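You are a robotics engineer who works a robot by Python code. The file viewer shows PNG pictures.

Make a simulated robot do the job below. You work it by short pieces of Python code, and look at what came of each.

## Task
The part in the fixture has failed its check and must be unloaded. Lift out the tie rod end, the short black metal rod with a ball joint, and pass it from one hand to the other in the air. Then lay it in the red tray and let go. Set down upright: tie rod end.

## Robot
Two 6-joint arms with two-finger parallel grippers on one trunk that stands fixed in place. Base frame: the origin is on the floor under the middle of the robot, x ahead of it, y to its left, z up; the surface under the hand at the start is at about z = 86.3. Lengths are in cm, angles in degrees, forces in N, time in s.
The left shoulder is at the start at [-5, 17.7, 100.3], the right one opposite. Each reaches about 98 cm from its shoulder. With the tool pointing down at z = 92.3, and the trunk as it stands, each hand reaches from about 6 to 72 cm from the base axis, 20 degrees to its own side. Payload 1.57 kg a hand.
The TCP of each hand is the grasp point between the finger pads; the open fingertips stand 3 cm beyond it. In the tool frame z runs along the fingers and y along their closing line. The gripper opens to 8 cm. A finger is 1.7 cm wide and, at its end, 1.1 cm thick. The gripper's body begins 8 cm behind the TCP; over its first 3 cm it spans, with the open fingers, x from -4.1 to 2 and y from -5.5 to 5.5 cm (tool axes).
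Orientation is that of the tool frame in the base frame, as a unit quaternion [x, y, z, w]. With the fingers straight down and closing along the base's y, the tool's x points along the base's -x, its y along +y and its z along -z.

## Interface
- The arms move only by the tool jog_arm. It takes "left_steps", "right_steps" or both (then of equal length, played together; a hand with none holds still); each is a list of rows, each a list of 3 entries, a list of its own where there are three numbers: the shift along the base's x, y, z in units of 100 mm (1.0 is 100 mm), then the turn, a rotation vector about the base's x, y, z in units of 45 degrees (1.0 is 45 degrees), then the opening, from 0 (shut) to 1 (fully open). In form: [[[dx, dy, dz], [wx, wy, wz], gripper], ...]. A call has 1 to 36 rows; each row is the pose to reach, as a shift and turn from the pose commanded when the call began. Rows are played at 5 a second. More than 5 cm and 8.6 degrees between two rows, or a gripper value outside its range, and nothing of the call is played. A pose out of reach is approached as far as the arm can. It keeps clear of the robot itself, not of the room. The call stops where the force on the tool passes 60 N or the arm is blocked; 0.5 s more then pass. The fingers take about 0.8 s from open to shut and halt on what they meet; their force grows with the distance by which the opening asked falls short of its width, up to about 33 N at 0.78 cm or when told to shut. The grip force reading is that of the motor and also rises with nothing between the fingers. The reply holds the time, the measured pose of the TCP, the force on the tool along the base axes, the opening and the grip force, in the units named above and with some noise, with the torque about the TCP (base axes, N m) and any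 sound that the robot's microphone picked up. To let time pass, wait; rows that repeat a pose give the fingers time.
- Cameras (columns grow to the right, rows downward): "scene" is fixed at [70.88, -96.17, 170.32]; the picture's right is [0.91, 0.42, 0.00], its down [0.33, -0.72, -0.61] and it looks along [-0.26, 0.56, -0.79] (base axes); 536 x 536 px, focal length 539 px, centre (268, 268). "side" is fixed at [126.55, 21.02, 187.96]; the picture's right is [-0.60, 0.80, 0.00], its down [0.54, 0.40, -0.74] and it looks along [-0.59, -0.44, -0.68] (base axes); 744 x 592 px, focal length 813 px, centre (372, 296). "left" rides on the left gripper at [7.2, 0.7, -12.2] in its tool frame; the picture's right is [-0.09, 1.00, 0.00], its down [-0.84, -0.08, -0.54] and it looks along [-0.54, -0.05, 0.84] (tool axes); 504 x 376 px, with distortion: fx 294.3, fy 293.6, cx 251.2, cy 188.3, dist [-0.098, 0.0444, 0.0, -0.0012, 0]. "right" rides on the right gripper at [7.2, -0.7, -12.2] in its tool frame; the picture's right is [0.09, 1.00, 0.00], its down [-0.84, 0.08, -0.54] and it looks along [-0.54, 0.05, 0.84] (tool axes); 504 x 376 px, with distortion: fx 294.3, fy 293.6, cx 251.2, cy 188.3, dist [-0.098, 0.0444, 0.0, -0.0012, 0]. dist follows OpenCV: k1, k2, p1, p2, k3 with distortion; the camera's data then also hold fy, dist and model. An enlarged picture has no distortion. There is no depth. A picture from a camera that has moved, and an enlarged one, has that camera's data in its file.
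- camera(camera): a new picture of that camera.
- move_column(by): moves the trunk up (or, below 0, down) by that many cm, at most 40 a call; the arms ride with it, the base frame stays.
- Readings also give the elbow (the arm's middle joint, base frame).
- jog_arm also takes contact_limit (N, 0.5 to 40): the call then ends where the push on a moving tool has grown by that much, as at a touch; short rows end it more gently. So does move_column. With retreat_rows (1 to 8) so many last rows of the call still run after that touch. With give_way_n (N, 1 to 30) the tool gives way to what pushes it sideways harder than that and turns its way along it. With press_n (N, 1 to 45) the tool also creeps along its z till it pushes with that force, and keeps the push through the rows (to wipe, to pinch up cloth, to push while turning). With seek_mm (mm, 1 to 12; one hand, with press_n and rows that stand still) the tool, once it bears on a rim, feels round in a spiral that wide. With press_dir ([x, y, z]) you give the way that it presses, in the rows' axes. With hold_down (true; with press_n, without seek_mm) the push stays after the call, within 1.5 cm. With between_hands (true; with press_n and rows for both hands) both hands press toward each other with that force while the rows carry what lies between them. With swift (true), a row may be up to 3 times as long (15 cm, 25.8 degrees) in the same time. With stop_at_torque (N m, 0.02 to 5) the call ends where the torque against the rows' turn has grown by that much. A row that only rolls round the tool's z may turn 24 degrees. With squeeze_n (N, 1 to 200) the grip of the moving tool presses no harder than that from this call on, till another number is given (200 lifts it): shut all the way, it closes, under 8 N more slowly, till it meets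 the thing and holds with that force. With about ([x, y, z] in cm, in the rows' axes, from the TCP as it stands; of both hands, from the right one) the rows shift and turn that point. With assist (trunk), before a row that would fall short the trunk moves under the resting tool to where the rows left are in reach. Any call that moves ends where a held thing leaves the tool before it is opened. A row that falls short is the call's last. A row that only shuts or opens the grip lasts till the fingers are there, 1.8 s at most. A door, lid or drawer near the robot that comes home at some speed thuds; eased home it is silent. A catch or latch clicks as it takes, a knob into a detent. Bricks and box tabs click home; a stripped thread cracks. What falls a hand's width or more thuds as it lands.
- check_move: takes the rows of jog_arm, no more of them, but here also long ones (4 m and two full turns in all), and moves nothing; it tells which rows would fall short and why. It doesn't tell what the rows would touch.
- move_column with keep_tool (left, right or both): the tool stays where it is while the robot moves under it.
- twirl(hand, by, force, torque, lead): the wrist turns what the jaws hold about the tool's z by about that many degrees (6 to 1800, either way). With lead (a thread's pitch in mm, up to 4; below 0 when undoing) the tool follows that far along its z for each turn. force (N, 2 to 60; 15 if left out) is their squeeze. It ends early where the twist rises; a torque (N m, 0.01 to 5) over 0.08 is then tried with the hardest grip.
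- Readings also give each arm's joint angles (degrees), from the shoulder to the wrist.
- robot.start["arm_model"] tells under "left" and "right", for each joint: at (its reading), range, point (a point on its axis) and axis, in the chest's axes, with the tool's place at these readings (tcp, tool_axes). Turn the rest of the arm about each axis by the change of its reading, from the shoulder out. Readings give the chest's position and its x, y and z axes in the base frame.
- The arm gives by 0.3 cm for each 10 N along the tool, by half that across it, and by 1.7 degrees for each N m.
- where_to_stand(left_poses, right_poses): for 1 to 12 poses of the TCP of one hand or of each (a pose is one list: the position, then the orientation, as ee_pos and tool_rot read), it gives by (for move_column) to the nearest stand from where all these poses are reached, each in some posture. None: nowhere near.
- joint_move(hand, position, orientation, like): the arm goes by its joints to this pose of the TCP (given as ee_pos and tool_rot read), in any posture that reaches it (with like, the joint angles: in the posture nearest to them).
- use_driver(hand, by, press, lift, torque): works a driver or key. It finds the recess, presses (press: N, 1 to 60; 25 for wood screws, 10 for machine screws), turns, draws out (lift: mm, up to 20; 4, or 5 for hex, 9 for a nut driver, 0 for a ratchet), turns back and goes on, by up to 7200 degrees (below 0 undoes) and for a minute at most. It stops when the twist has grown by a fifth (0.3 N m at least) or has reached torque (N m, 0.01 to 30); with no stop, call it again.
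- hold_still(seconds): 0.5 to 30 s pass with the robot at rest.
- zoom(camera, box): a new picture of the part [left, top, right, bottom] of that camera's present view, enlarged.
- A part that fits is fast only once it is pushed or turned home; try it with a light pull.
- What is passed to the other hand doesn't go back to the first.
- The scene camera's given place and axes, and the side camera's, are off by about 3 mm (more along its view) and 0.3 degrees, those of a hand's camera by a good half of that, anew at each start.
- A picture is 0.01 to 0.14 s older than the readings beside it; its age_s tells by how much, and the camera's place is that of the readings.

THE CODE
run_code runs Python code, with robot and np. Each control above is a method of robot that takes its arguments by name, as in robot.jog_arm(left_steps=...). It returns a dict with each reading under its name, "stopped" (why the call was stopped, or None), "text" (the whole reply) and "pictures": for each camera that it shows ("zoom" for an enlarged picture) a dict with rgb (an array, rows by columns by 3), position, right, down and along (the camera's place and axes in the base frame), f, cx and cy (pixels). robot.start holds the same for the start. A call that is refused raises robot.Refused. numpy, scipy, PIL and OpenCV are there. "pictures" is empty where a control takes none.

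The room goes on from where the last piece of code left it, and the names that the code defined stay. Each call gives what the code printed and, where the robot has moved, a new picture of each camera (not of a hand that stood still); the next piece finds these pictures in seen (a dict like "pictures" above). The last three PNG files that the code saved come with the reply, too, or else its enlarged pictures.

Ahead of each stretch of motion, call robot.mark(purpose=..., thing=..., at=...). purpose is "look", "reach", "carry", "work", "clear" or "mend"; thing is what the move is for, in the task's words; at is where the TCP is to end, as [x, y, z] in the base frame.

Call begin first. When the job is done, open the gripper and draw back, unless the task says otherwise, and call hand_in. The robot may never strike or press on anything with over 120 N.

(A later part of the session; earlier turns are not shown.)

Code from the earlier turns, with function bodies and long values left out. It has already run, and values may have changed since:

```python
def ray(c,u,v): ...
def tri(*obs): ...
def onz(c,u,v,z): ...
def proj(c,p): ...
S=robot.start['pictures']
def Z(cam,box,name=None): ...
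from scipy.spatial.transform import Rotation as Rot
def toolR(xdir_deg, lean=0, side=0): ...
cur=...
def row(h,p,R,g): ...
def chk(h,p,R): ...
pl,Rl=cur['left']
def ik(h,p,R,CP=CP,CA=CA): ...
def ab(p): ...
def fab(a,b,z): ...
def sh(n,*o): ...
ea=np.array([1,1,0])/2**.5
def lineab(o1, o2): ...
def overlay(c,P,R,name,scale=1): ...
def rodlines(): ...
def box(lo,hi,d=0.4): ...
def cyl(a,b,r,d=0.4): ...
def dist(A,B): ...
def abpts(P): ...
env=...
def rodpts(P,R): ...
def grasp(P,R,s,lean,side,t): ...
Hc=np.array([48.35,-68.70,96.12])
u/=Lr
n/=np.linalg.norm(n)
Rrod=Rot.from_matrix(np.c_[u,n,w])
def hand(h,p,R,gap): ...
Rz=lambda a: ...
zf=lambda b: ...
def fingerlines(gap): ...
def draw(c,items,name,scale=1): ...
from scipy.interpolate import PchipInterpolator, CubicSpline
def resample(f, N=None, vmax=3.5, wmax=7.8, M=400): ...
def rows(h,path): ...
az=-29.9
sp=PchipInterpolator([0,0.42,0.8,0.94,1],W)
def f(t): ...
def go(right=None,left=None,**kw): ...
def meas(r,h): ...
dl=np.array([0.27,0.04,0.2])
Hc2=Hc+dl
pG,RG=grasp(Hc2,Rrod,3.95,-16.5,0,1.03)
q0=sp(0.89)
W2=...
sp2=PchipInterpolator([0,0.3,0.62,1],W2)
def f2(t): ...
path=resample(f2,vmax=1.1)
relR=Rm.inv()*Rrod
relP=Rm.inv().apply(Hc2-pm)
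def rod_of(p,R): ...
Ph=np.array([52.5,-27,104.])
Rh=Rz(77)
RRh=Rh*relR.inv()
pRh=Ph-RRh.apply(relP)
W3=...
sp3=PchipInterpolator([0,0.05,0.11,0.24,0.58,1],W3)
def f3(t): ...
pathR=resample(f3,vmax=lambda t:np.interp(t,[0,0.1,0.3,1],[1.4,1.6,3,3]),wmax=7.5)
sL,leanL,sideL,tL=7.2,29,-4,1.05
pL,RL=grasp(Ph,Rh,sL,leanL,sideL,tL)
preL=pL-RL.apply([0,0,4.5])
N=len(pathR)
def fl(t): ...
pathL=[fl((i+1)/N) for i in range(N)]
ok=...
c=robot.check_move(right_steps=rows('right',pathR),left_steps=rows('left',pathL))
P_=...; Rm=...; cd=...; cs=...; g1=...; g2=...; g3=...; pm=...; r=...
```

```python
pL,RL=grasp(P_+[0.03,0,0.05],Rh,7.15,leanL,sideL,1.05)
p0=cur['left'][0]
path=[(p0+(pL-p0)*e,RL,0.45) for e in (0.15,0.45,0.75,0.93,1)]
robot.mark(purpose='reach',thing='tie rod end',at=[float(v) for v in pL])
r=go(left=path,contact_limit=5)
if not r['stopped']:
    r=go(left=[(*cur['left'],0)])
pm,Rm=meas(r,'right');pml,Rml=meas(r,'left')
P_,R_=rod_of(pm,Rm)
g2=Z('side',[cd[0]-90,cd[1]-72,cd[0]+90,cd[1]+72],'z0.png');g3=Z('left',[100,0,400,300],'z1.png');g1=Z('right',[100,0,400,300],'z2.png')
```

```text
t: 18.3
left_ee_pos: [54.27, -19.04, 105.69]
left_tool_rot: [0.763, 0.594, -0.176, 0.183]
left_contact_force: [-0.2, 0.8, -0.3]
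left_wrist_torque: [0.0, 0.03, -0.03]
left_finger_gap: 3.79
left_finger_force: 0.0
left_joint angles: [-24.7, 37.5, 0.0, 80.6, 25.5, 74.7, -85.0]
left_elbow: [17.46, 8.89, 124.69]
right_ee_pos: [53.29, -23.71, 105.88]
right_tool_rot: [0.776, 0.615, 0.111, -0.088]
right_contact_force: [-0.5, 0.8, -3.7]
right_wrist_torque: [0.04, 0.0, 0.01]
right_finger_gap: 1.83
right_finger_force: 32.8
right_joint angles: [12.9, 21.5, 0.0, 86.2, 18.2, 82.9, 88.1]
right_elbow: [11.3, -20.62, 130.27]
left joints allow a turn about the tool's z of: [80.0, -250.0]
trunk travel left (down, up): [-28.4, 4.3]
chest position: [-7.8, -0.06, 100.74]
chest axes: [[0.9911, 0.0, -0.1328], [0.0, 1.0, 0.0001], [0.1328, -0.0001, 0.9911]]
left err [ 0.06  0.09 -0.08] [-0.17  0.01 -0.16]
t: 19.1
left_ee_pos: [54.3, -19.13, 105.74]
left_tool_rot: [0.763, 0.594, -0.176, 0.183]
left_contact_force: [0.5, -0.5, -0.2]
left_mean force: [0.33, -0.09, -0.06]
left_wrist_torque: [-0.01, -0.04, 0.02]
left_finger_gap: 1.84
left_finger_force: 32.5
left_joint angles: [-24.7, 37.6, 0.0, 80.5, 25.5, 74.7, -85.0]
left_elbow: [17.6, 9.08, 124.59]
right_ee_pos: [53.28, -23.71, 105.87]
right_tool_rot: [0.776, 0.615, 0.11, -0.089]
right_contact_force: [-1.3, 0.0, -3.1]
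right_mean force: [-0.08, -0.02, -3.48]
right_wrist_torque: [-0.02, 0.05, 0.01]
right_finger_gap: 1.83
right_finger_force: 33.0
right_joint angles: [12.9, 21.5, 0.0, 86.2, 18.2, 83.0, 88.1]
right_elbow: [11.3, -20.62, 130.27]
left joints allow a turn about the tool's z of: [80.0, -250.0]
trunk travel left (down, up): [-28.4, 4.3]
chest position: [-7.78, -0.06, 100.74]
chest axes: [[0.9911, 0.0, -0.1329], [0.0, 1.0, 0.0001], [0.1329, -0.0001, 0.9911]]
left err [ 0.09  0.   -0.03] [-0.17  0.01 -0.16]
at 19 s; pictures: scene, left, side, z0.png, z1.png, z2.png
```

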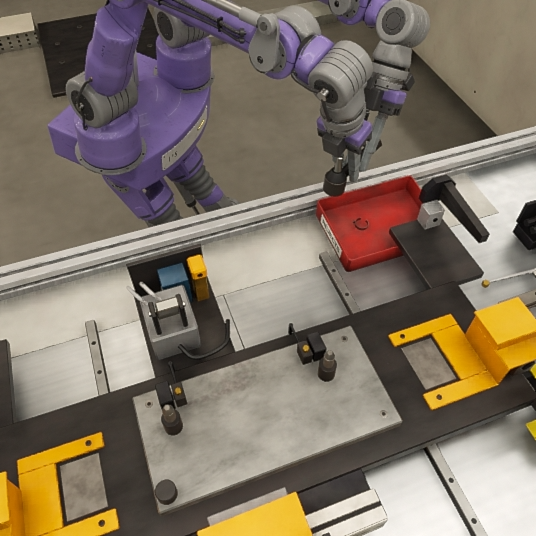

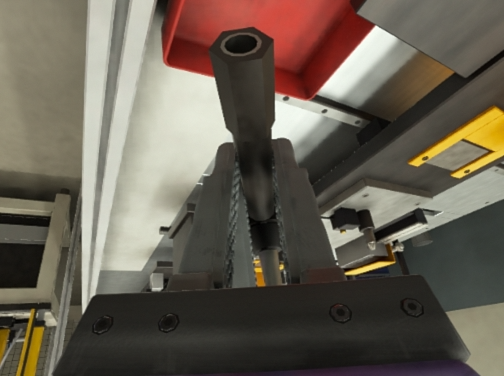

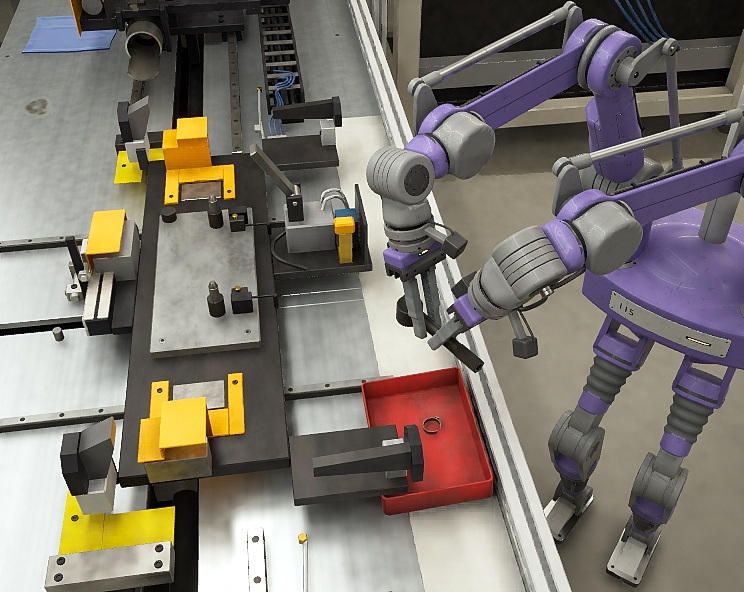

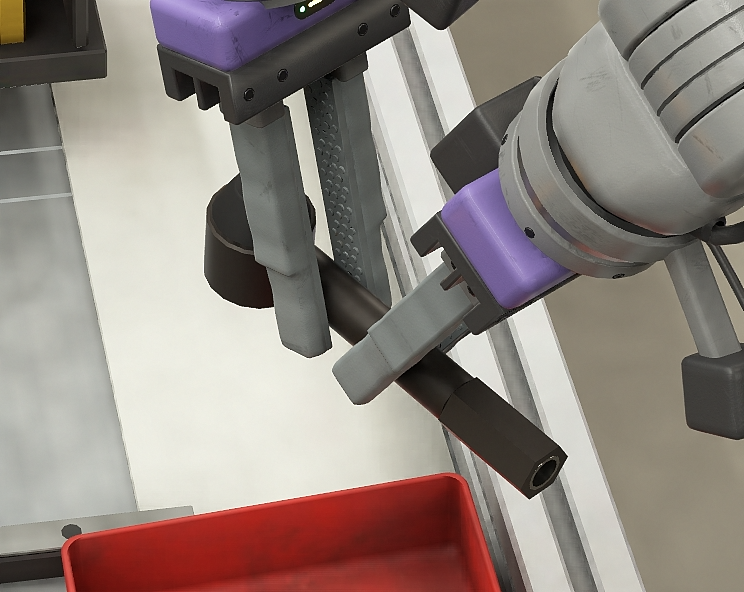

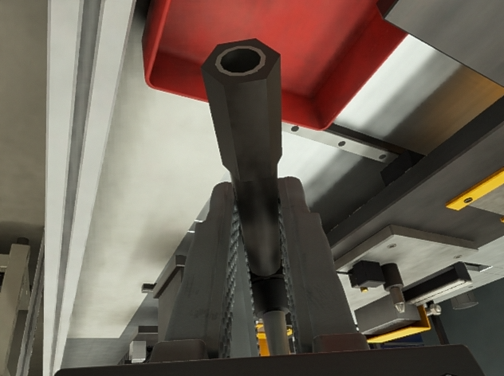

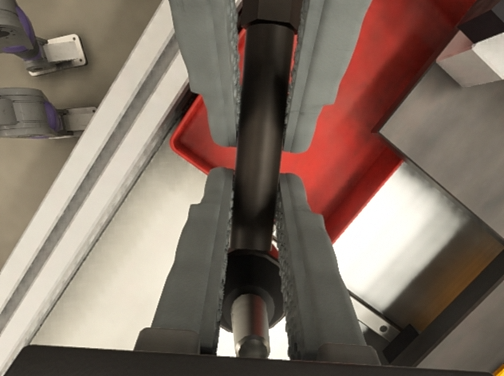

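```python
relRL=Rml.inv()*R_;relPL=Rml.inv().apply(P_-pml);print(relPL)
p0,R0=cur['right']
W4=np.array([[*p0,0.55],[*(p0-R0.apply([0.3,0,5])),0.9],[*(p0-R0.apply([2.5,0,9.5])+[-0.5,0,0]),1],[44,-41,116.5,1]])
sp4=PchipInterpolator([0,0.2,0.42,1],W4)
path=[(p0,R0,0.55)]+resample(lambda t:(sp4(t)[:3],R0,sp4(t)[3]),vmax=lambda t:np.interp(t,[0,.3,1],[2,3,3.5]))
hl=hand('left',pml,Rml,1.8);rp=rodpts(P_,R_);ok=True
for p,R,g in path:
    d_=dist(hand('right',p,R,g*8),{**hl,**rp})[:2];print(p,round(ik('right',p,R)['D'],1),d_);ok&=d_[0][1]>0.5
c=robot.check_move(right_steps=rows('right',path));print(c['text'])
if ok and c['text'].startswith('every'):
    robot.mark(purpose='clear',thing='tie rod end',at=[44,-41,116.5])
    r=go(right=path)
    pml,Rml=meas(r,'left');P_,R_=pml+Rml.apply(relPL),Rml*relRL
    g1=Z('scene',[cs[0]-70,cs[1]-70,cs[0]+70,cs[1]+70]);g2=Z('side',[cd[0]-90,cd[1]-72,cd[0]+90,cd[1]+72]);g3=Z('left',[100,0,400,300],'z2.png')
    for g,nm,sc in ((g1,'z0.png',2),(g2,'z1.png',1)): draw(g,[(fingerlines(1.8),pml,Rml),(rodlines(),P_,R_)],nm,sc)
```

```text
[-6.23 -0.08  5.48]
[ 53.27 -23.68 105.88] 55.6 [('fing-fing', 0.9), ('fing-shaft', 1.3)]
[ 53.26 -23.82 106.54] 55.9 [('fing-fing', 1.0), ('fing-shaft', 1.5)]
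[ 53.19 -24.2  107.9 ] 56.6 [('fing-hous', 1.9), ('fing-fing', 2.1)]
[ 52.97 -25.03 109.98] 57.7 [('fing-hous', 2.5), ('fing-shaft', 3.6)]
[ 52.57 -26.32 112.16] 58.9 [('fing-hous', 3.1), ('fing-shaft', 5.5)]
[ 51.81 -28.23 114.08] 59.9 [('fing-hous', 3.1), ('fing-shaft', 7.5)]
[ 50.62 -30.72 115.02] 60.1 [('fing-hous', 3.9), ('fing-fing', inf)]
[ 49.17 -33.27 115.7 ] 60.2 [('fing-hous', 5.8), ('fing-fing', inf)]
[ 47.54 -35.86 116.16] 60.1 [('fing-fing', inf), ('body-fing', inf)]
[ 45.77 -38.48 116.42] 60.0 [('fing-fing', inf), ('body-fing', inf)]
[ 44.57 -40.2  116.49] 59.8 [('fing-fing', inf), ('body-fing', inf)]
[ 44.  -41.  116.5] 59.8 [('fing-fing', inf), ('body-fing', inf)]
every row is in reach
t: 22.4
left_ee_pos: [54.15, -19.07, 105.58]
left_tool_rot: [0.764, 0.594, -0.174, 0.181]
left_contact_force: [0.2, 0.3, 0.3]
left_wrist_torque: [0.18, -0.05, -0.02]
left_finger_gap: 1.83
left_finger_force: 33.2
left_joint angles: [-24.9, 37.6, 0.0, 80.5, 25.2, 74.7, -84.8]
left_elbow: [17.6, 9.08, 124.59]
right_ee_pos: [44.03, -41.06, 116.52]
right_tool_rot: [0.776, 0.614, 0.113, -0.091]
right_contact_force: [0.1, -0.6, -1.1]
right_wrist_torque: [0.0, 0.01, 0.01]
right_finger_gap: 7.95
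right_finger_force: 0.1
right_joint angles: [34.9, 20.0, 0.0, 69.6, 19.7, 90.2, 67.2]
right_elbow: [8.65, -24.37, 130.82]
right joints allow a turn about the tool's z of: [100.0, -240.0]
trunk travel left (down, up): [-28.4, 4.3]
chest position: [-7.78, -0.06, 100.74]
chest axes: [[0.9911, 0.0, -0.133], [0.0, 1.0, 0.0001], [0.133, -0.0001, 0.9911]]
right err [ 0.03 -0.06  0.02] [ 0.21  0.1  -0.27]
at 22 s; pictures: scene, right, side, z2.png, z0.png, z1.png
```

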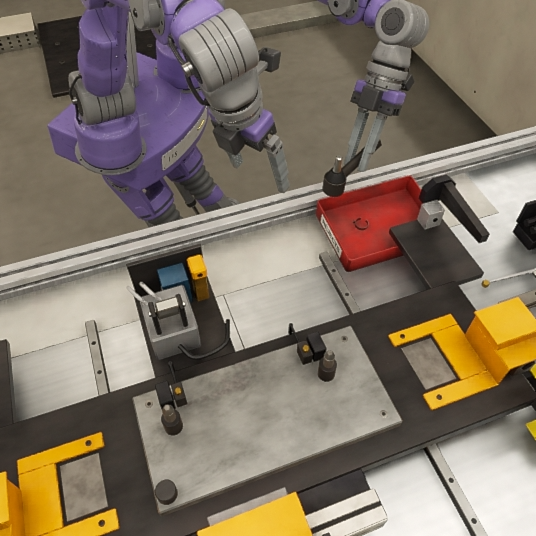

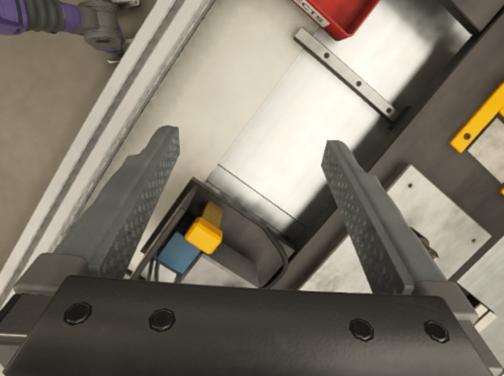

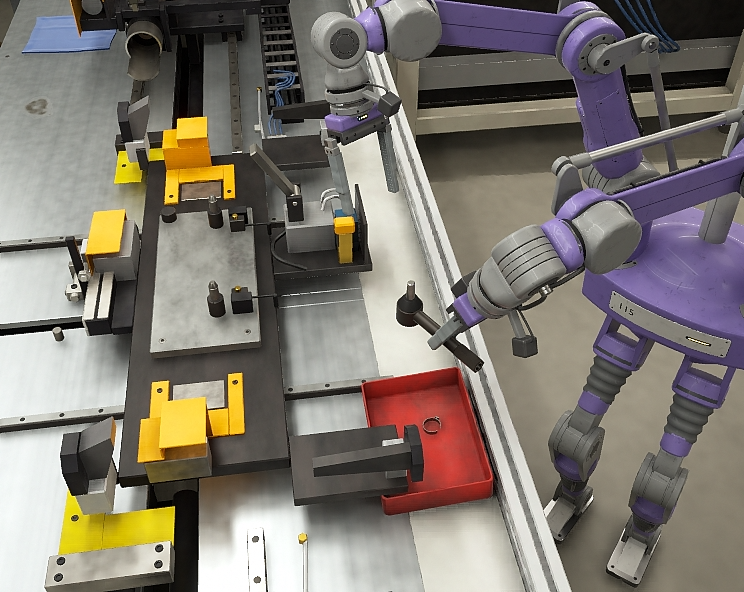

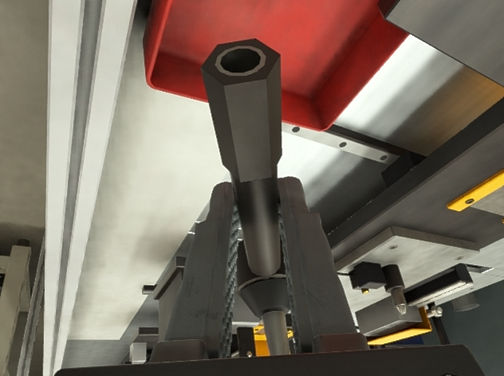

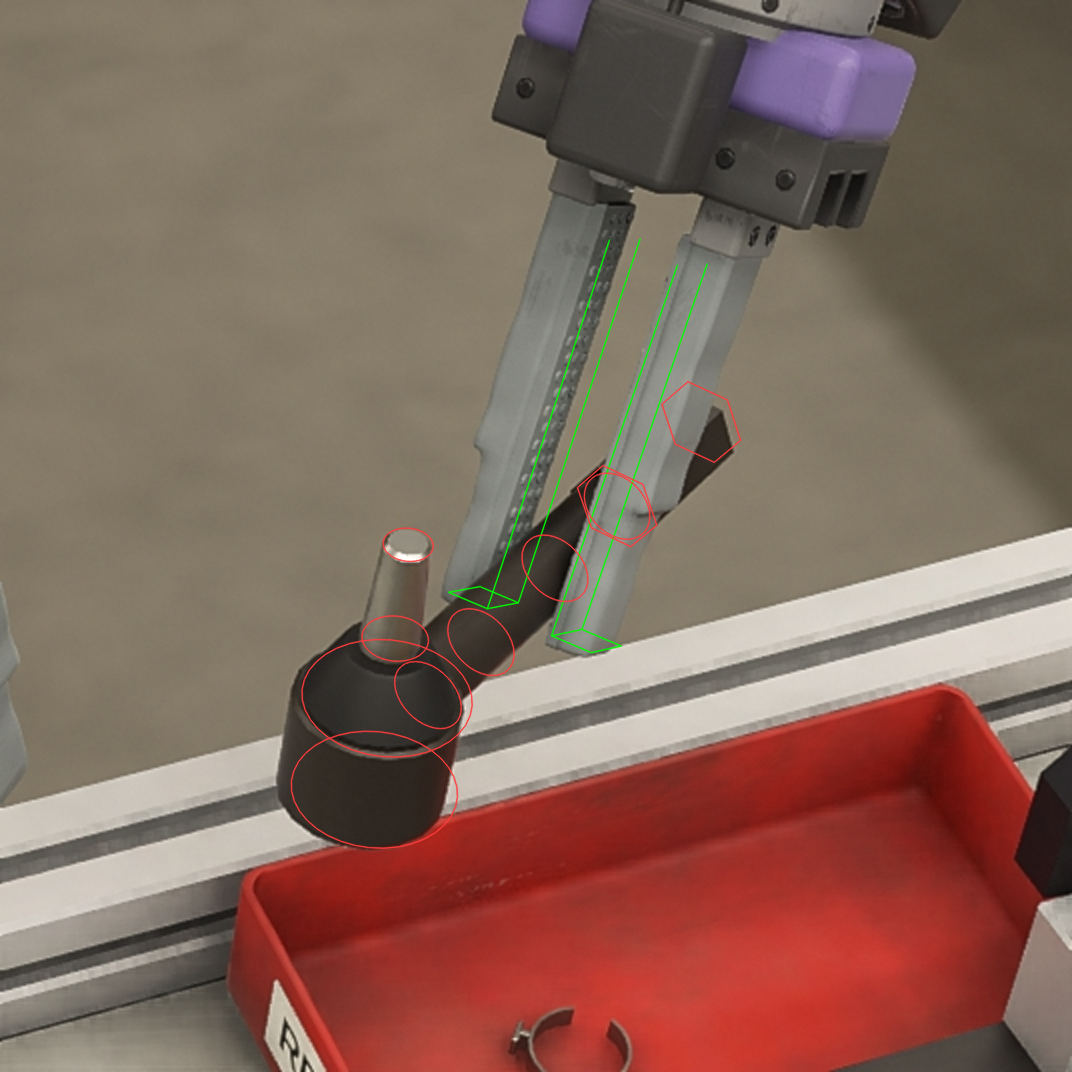

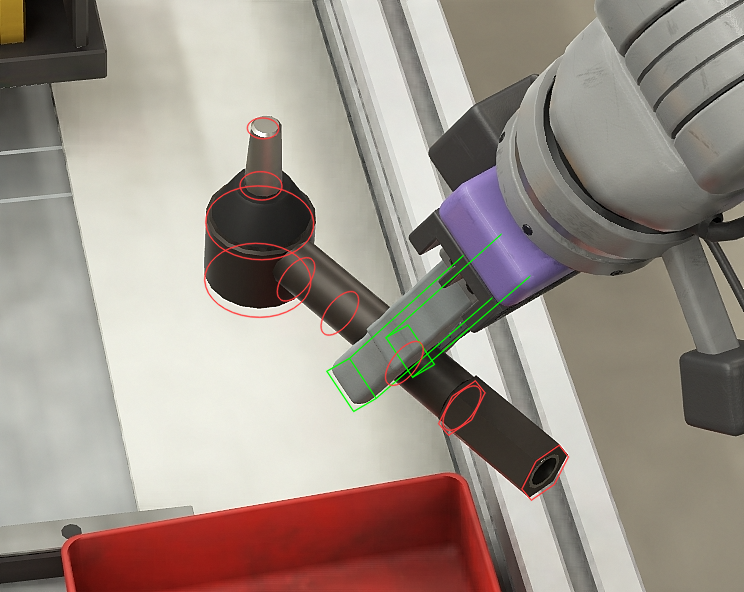

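```python
dt=np.array([0.25,0.08,0.08])
envT={k:env[k]+dt for k in ['over','blk','ring','wall','rail']}
_hand2=hand
def hand(h,p,R,gap):
    o=_hand2(h,p,R,gap);g=gap/2+0.1
    o['fing']=p+R.apply(np.vstack([box([-.85,g,0.5],[.85,g+1.0,3],.25),box([-.85,-g-1.0,0.5],[.85,-g,3],.25),box([-.9,g,-8],[.9,g+1.55,0.5],.3),box([-.9,-g-1.55,-8],[.9,-g,0.5],.3)]))
    return o
def place(a_,b_,al,tilt=3.5,dz=0):
    Pp=fab(a_,b_,zf(b_)+1.5+dz)+dt;Rp=Rot.from_rotvec(ea*np.radians(tilt))*Rz(al)*Rot.from_euler('y',0.8,degrees=True)
    R=Rp*relRL.inv();return Pp,Rp,Pp-R.apply(relPL),R
for a_,b_,al in [(6.6,11.3,79),(6.7,11.3,80),(6.8,11.4,81),(6.8,11.1,80),(6.9,11.3,82),(6.6,11.0,79)]:
    Pp,Rp,p,R=place(a_,b_,al)
    worst={}
    for dz in [0,2,4,6]:
        for k,v in dist({**hand('left',p+[0,0,dz],R,2.9),**rodpts(Pp+[0,0,dz],Rp)},envT): worst[k]=min(v,worst.get(k,9))
    print(a_,b_,al,round(ik('left',p+[0,0,6],R)['D'],1),sorted(worst.items(),key=lambda x:x[1])[:8])
Pp,Rp,p,R=place(6.8,11.2,80.5)
F=hand('left',p,R,1.8)['fing']-dt;print(min(q[2]-zf(ab(q)[1]) for q in F))
for k,v in rodpts(Pp,Rp).items(): print(k,min(q[2]-zf(ab(q)[1]) for q in v-dt))
```

```text
6.6 11.3 79 64.2 [('body-blk', 1.2), ('fing-ring', 1.2), ('hous-over', 1.3), ('fing-blk', 1.3), ('shaft-over', 1.4), ('shaft-ring', 1.7), ('fing-over', 1.7), ('hous-wall', 2.1)]
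6.7 11.3 80 64.0 [('fing-ring', 1.2), ('hous-over', 1.2), ('body-blk', 1.4), ('fing-blk', 1.4), ('shaft-over', 1.4), ('shaft-ring', 1.7), ('fing-over', 1.8), ('shaft-wall', 1.9)]
6.8 11.4 81 63.8 [('hous-over', 1.1), ('fing-ring', 1.2), ('shaft-over', 1.3), ('fing-blk', 1.4), ('body-blk', 1.5), ('shaft-ring', 1.8), ('shaft-wall', 1.8), ('fing-over', 1.8)]
6.8 11.1 80 63.8 [('fing-ring', 1.2), ('hous-over', 1.2), ('shaft-over', 1.5), ('fing-blk', 1.5), ('body-blk', 1.6), ('shaft-ring', 1.6), ('shaft-wall', 1.7), ('hous-ring', 2.0)]
6.9 11.3 82 63.4 [('hous-over', 1.0), ('fing-ring', 1.2), ('shaft-over', 1.4), ('shaft-wall', 1.5), ('fing-blk', 1.5), ('shaft-ring', 1.7), ('body-blk', 1.8), ('fing-over', 2.0)]
6.6 11.0 79 64.0 [('fing-ring', 1.1), ('hous-over', 1.4), ('body-blk', 1.5), ('shaft-ring', 1.5), ('fing-blk', 1.5), ('shaft-over', 1.7), ('shaft-wall', 1.8), ('hous-ring', 1.9)]
-0.14412621752208565
hous -0.06844689613537014
shaft 0.01385407025831853
at 22 s; pictures: none, as the robot has not moved
```

```python
Pp,Rp,pP,RP=place(6.65,11.1,79.5)
p0,R0=cur['left']
W5=np.array([p0,pP+[-1.2,0,9.0],pP+[0,0,4.5]])
sp5=PchipInterpolator([0,0.66,1],W5);dR=(RP*R0.inv()).as_rotvec()
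path=resample(lambda t:(sp5(t),Rot.from_rotvec(dR*min(1,t/0.8))*R0,0),vmax=lambda t:np.interp(t,[0,.6,1],[2.2,2,1.4]))
ok=True
for p,R,g in path:
    d_=dist({**hand('left',p,R,1.8),**rodpts(p+R.apply(relPL),R*relRL)},envT)[:3];print(p,round(ik('left',p,R)['D'],1),d_);ok&=d_[0][1]>1
c=robot.check_move(left_steps=rows('left',path+[(pP,RP,0)]));print(c['text'])
if ok and c['text'].startswith('every'):
    robot.mark(purpose='carry',thing='tie rod end',at=[float(v) for v in pP])
    r=go(left=path)
    pml,Rml=meas(r,'left');P_,R_=pml+Rml.apply(relPL),Rml*relRL
    g1=Z('scene',[305,125,465,285]);g2=Z('side',[330,330,560,515]);g3=Z('left',[60,0,444,300])
    for g,nm,sc in ((g1,'z0.png',2),(g2,'z1.png',1),(g3,'z2.png',2)): draw(g,[(rodlines(),Pp,Rp),(rodlines(),P_,R_),([np.array([fab(9.96,20,91.72),fab(9.96,11.94,91.72),fab(16,11.94,91.72)]),np.array([fab(7.62+1.35*np.cos(t),5.75+1.35*np.sin(t),87.66) for t in np.linspace(0,6.3,30)])],dt,Rz(0))],nm,sc)
```

```text
[ 54.76 -18.77 105.42] 61.5 [('fing-over', inf), ('body-over', inf), ('cam-over', inf)]
[ 55.81 -18.06 104.68] 61.9 [('fing-over', inf), ('body-over', inf), ('cam-over', inf)]
[ 57.21 -17.12 103.49] 62.4 [('fing-blk', 6.6), ('shaft-blk', 7.6), ('fing-over', inf)]
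[ 58.5  -16.32 102.15] 62.9 [('fing-blk', 5.1), ('shaft-blk', 6.5), ('hous-wall', 7.7)]
[ 59.63 -15.75 100.63] 63.3 [('fing-blk', 4.0), ('shaft-blk', 5.7), ('hous-over', 6.3)]
[ 60.51 -15.53  98.94] 63.6 [('fing-blk', 3.2), ('hous-over', 4.4), ('shaft-blk', 4.9)]
[ 61.11 -15.53  97.3 ] 63.7 [('fing-blk', 2.6), ('hous-over', 2.7), ('shaft-wall', 3.6)]
[ 61.5  -15.53  95.77] 63.7 [('hous-over', 1.6), ('fing-blk', 2.2), ('shaft-over', 2.5)]
[ 61.66 -15.53  94.85] 63.6 [('hous-over', 1.4), ('shaft-over', 1.9), ('fing-blk', 2.1)]
[ 61.71 -15.53  94.44] 63.6 [('hous-over', 1.4), ('shaft-over', 1.7), ('shaft-wall', 2.0)]
every row is in reach
t: 25.3
left_ee_pos: [61.79, -15.43, 94.44]
left_tool_rot: [0.75, 0.616, -0.176, 0.162]
left_contact_force: [0.3, -0.5, -0.7]
left_wrist_torque: [0.21, -0.02, 0.01]
left_finger_gap: 1.83
left_finger_force: 32.7
left_joint angles: [-19.3, 54.8, 0.0, 85.0, 25.3, 78.3, -86.5]
left_elbow: [23.86, 8.23, 116.43]
right_ee_pos: [44.04, -41.03, 116.52]
right_tool_rot: [0.775, 0.615, 0.113, -0.09]
right_contact_force: [0.5, 0.2, 0.9]
right_wrist_torque: [-0.04, 0.0, 0.02]
right_finger_gap: 7.95
right_finger_force: 0.0
right_joint angles: [34.9, 20.0, 0.0, 69.6, 19.6, 90.2, 67.2]
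right_elbow: [8.65, -24.37, 130.82]
left joints allow a turn about the tool's z of: [80.0, -250.0]
trunk travel left (down, up): [-28.4, 4.3]
chest position: [-7.78, -0.06, 100.75]
chest axes: [[0.9911, 0.0, -0.1329], [0.0, 1.0, 0.0001], [0.1329, -0.0001, 0.9911]]
left err [ 0.08  0.1  -0.  ] [ 0.18 -0.13 -0.14]
at 25 s; pictures: scene, left, side, z0.png, z1.png, z2.png
```

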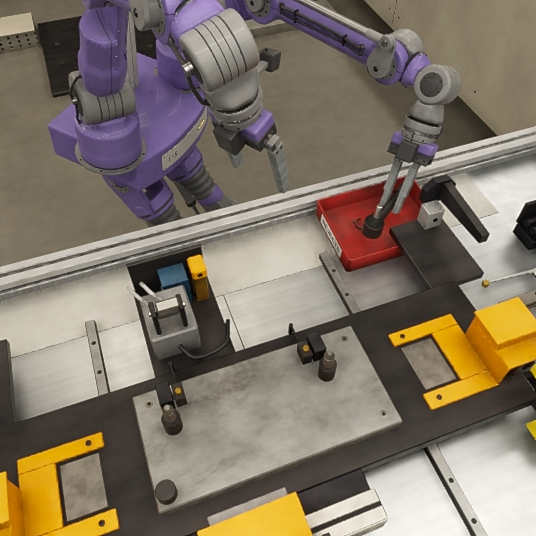

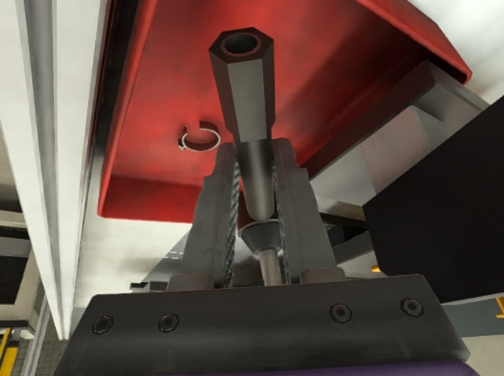

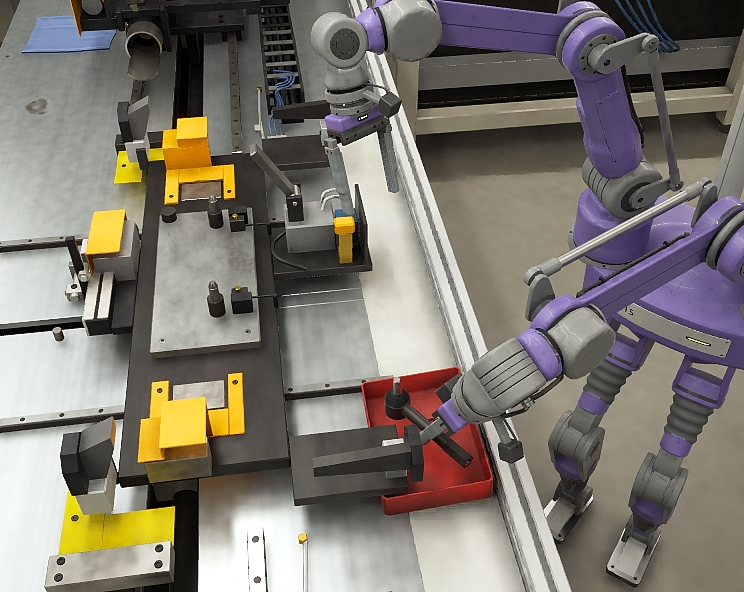

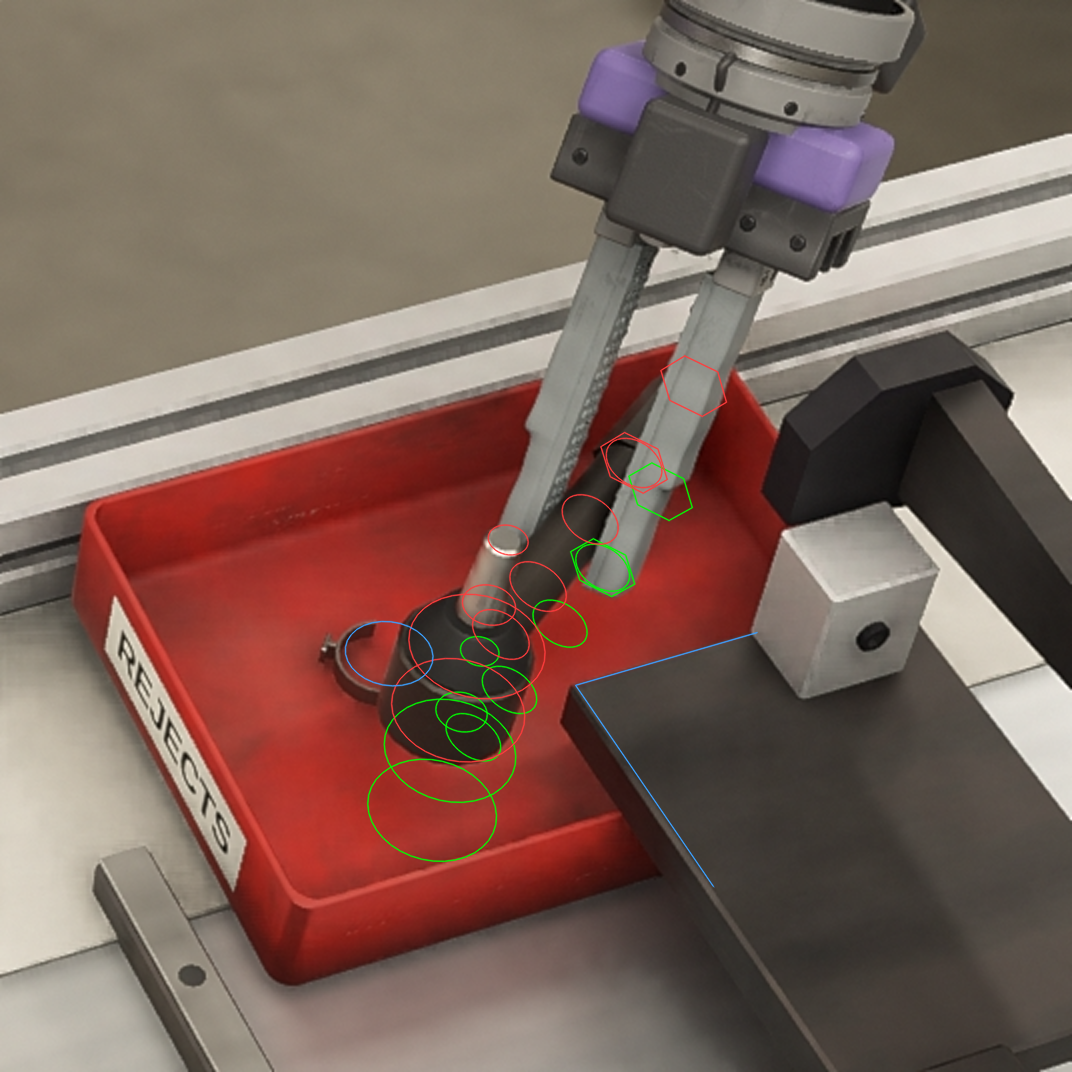

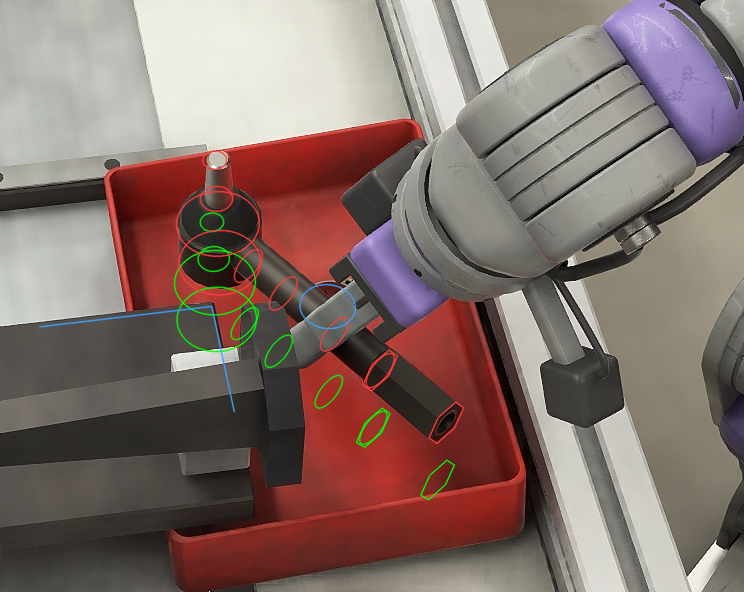

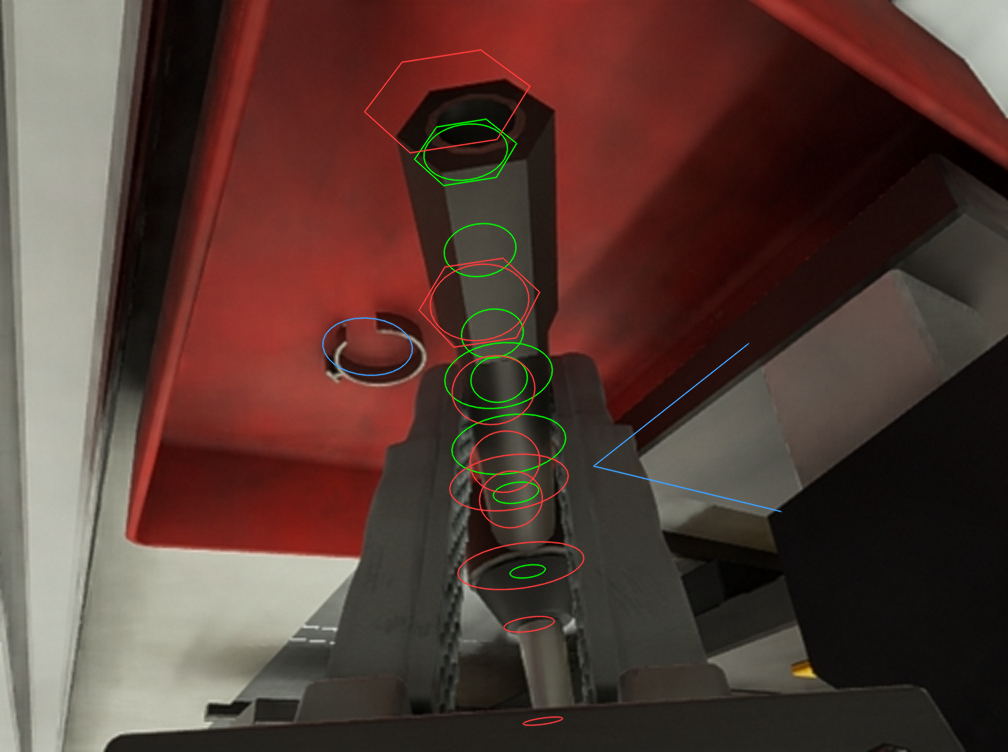

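```python
path=[(pP+[0,0,dz],RP,0) for dz in (4.1,3.6,3.1,2.6,2.1,1.6,1.15,0.8,0.55,0.35,0.2,0.05,-0.1,-0.25,-0.4,-0.55,-0.7,-0.85)]
robot.mark(purpose='carry',thing='tie rod end',at=[float(v) for v in pP])
r=go(left=path,contact_limit=3)
print(pP)
pml,Rml=meas(r,'left');P_,R_=pml+Rml.apply(relPL),Rml*relRL
g1=Z('scene',[305,135,455,285],'z0.png');g2=Z('side',[330,340,560,525],'z1.png');g3=Z('left',[60,0,444,300],'z2.png')
```

```text
t: 28.2
left_ee_pos: [61.64, -15.44, 90.28]
left_tool_rot: [0.75, 0.617, -0.176, 0.162]
left_contact_force: [0.8, -0.9, -0.2]
left_wrist_torque: [0.14, 0.03, 0.01]
left_finger_gap: 1.83
left_finger_force: 33.3
left_joint angles: [-19.1, 56.0, 0.0, 91.4, 25.3, 78.4, -86.5]
left_elbow: [24.22, 8.05, 115.78]
right_ee_pos: [44.01, -41.03, 116.52]
right_tool_rot: [0.775, 0.615, 0.113, -0.09]
right_contact_force: [-0.4, 0.5, 0.0]
right_wrist_torque: [0.01, 0.0, -0.03]
right_finger_gap: 7.95
right_finger_force: 0.1
right_joint angles: [34.9, 20.0, 0.0, 69.6, 19.6, 90.2, 67.2]
right_elbow: [8.65, -24.37, 130.82]
left joints allow a turn about the tool's z of: [80.0, -250.0]
trunk travel left (down, up): [-28.4, 4.3]
chest position: [-7.8, -0.05, 100.74]
chest axes: [[0.9912, 0.0, -0.1327], [0.0, 1.0, 0.0001], [0.1327, -0.0001, 0.9912]]
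stopped in row 12 (left hand): the force on the tool changed by as much as was asked; the commanded pose now lies on the row's line, as far along as the tool got
left err [-0.07  0.09  1.19] [ 0.2  -0.11 -0.06]
[ 61.71 -15.53  89.94]
at 28 s; pictures: scene, left, side, z0.png, z1.png, z2.png
```

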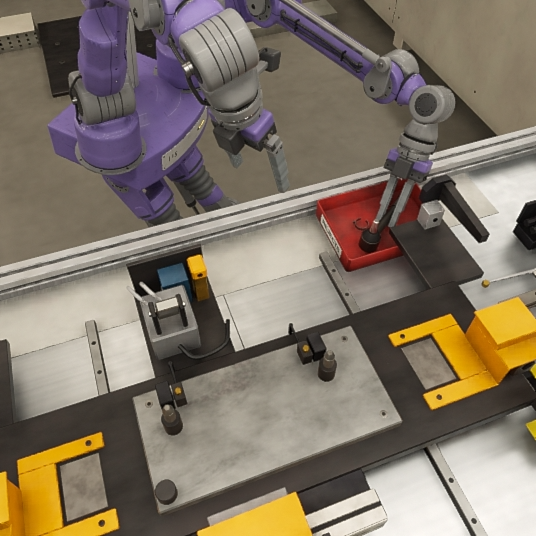

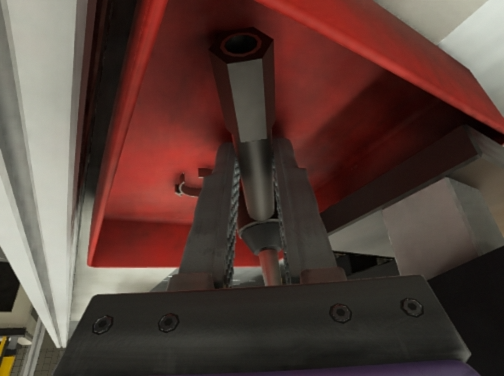

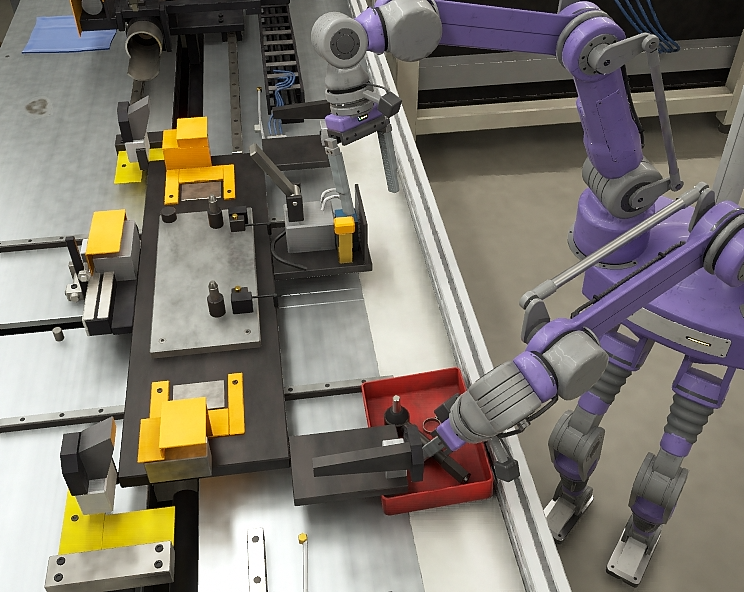

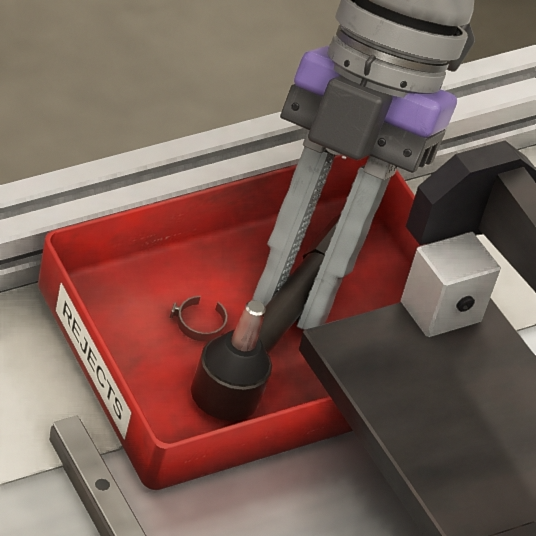

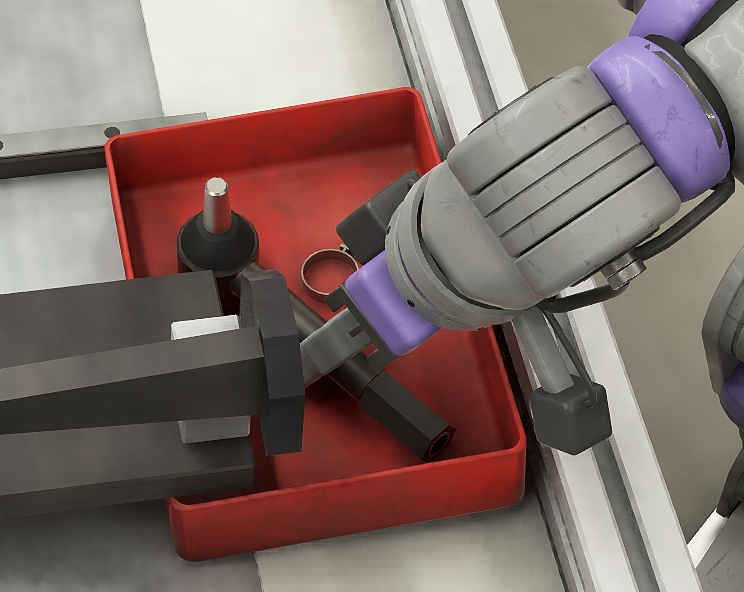

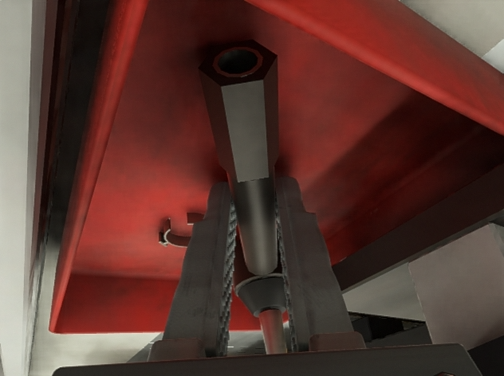

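```python
p0,R0=cur['left']
W6=np.array([[*p0,0.37],[*(p0+[0,0.1,3]),0.37],[*(p0+[-2,1.3,8]),0.45],[*(p0+[-6,4,14]),0.9],[51,-8,109,1]])
sp6=PchipInterpolator([0,0.14,0.38,0.7,1],W6)
path=[(p0,R0,0.37),(p0,R0,0.37)]+resample(lambda t:(sp6(t)[:3],R0,sp6(t)[3]),vmax=lambda t:np.interp(t,[0,.3,1],[1.6,2.6,3.3]))
rp=rodpts(P_,R_);ok=True
for p,R,g in path:
    d_=dist(hand('left',p,R,g*8),{**envT,**rp})[:3];print(p,round(ik('left',p,R)['D'],1),d_);ok&=d_[0][1]>0.4
c=robot.check_move(left_steps=rows('left',path));print(c['text'])
if ok and c['text'].startswith('every'):
    robot.mark(purpose='clear',thing='tie rod end',at=[51,-8,109])
    r=go(left=path)
    g1=Z('scene',[310,160,450,300],'z0.png');g2=Z('side',[330,360,530,520],'z1.png')
```

```text
[ 61.64 -15.44  90.28] 62.6 [('fing-shaft', 0.6), ('fing-ring', 1.2), ('body-blk', 1.6)]
[ 61.64 -15.44  90.28] 62.6 [('fing-shaft', 0.6), ('fing-ring', 1.2), ('body-blk', 1.6)]
[ 61.64 -15.44  90.8 ] 62.7 [('fing-shaft', 0.6), ('fing-ring', 1.3), ('body-blk', 1.6)]
[ 61.64 -15.41  91.91] 62.9 [('fing-shaft', 0.6), ('body-blk', 1.7), ('fing-blk', 1.9)]
[ 61.62 -15.31  93.7 ] 63.2 [('fing-blk', 1.7), ('fing-shaft', 1.7), ('body-blk', 1.9)]
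[ 61.02 -14.94  95.64] 63.1 [('fing-blk', 2.2), ('fing-over', 3.2), ('fing-shaft', 3.4)]
[ 59.98 -14.35  97.63] 62.5 [('fing-blk', 3.1), ('fing-wall', 3.8), ('fing-over', 5.2)]
[ 58.88 -13.65  99.68] 61.9 [('fing-blk', 4.0), ('fing-wall', 5.0), ('fing-rail', 6.6)]
[ 57.59 -12.79 101.69] 61.2 [('fing-blk', 4.8), ('fing-wall', 7.0), ('fing-over', inf)]
[ 56.14 -11.79 103.65] 60.4 [('fing-blk', 6.1), ('fing-over', inf), ('body-over', inf)]
[ 54.55 -10.66 105.56] 59.5 [('fing-over', inf), ('body-over', inf), ('cam-over', inf)]
[ 52.8   -9.37 107.37] 58.5 [('fing-over', inf), ('body-over', inf), ('cam-over', inf)]
[ 51.58  -8.45 108.5 ] 57.8 [('fing-over', inf), ('body-over', inf), ('cam-over', inf)]
[ 51.  -8. 109.] 57.5 [('fing-over', inf), ('body-over', inf), ('cam-over', inf)]
every row is in reach
t: 32.3
left_ee_pos: [51.03, -8.11, 108.93]
left_tool_rot: [0.749, 0.617, -0.176, 0.162]
left_contact_force: [0.6, 0.3, -0.2]
left_wrist_torque: [0.01, 0.02, -0.03]
left_finger_gap: 7.87
left_finger_force: 0.0
left_joint angles: [-16.4, 24.1, 0.0, 82.4, 25.8, 79.5, -88.9]
left_elbow: [12.57, 13.65, 129.47]
right_ee_pos: [44.02, -41.03, 116.53]
right_tool_rot: [0.775, 0.615, 0.113, -0.09]
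right_contact_force: [-0.1, 0.4, -0.8]
right_wrist_torque: [0.03, 0.01, 0.01]
right_finger_gap: 7.95
right_finger_force: 0.0
right_joint angles: [34.9, 20.0, 0.0, 69.6, 19.6, 90.2, 67.2]
right_elbow: [8.65, -24.37, 130.82]
left joints allow a turn about the tool's z of: [80.0, -260.0]
trunk travel left (down, up): [-28.4, 4.3]
chest position: [-7.8, -0.05, 100.74]
chest axes: [[0.9911, 0.0, -0.1328], [0.0, 1.0, 0.0], [0.1328, 0.0, 0.9911]]
left err [ 0.03 -0.11 -0.07] [-0.02  0.02  0.07]
at 32 s; pictures: scene, left, side, z0.png, z1.png
```

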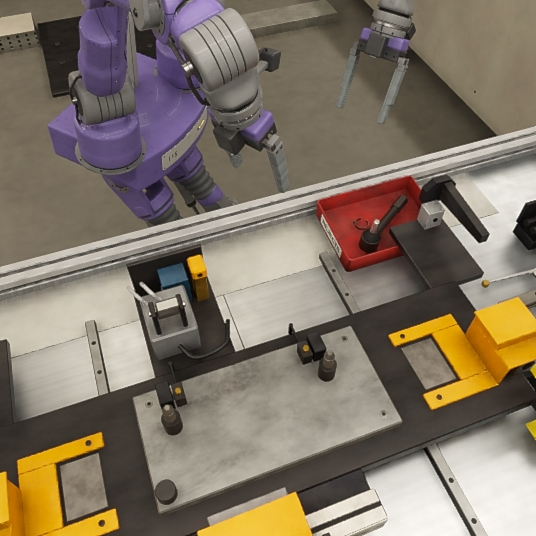

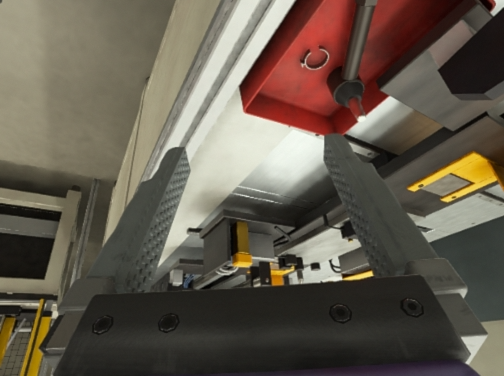

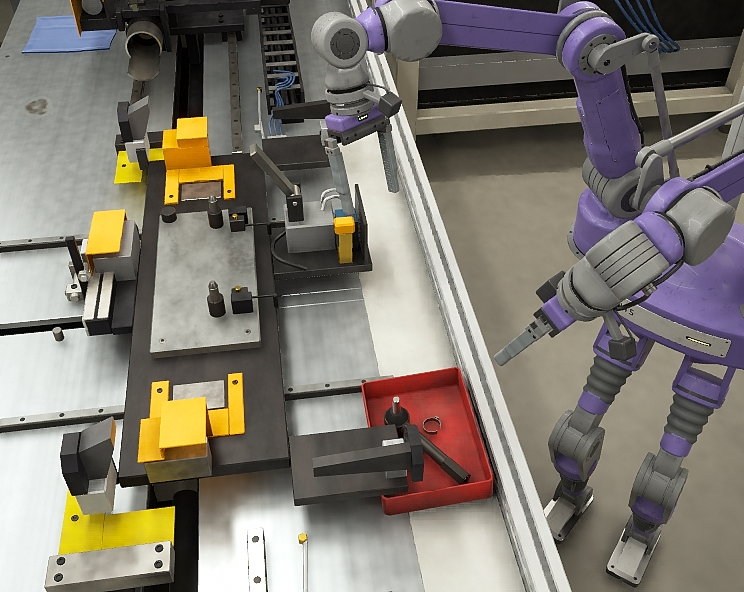

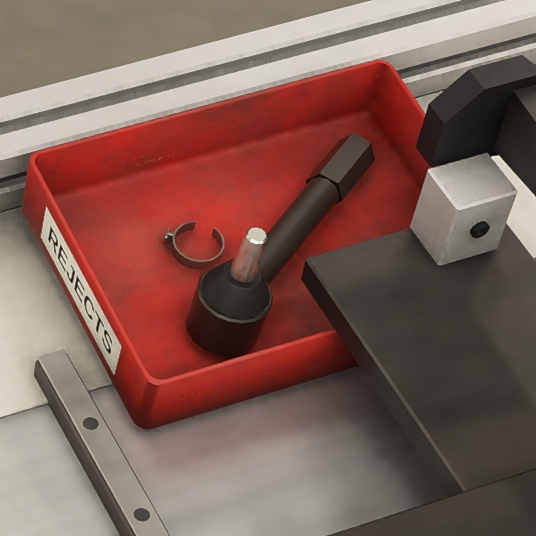

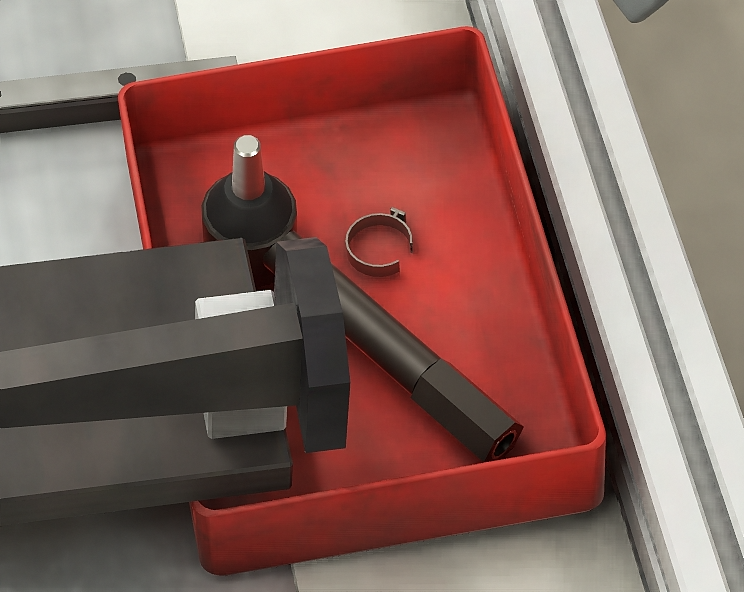

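Request:
hand_in()

```text
Handed in.
```

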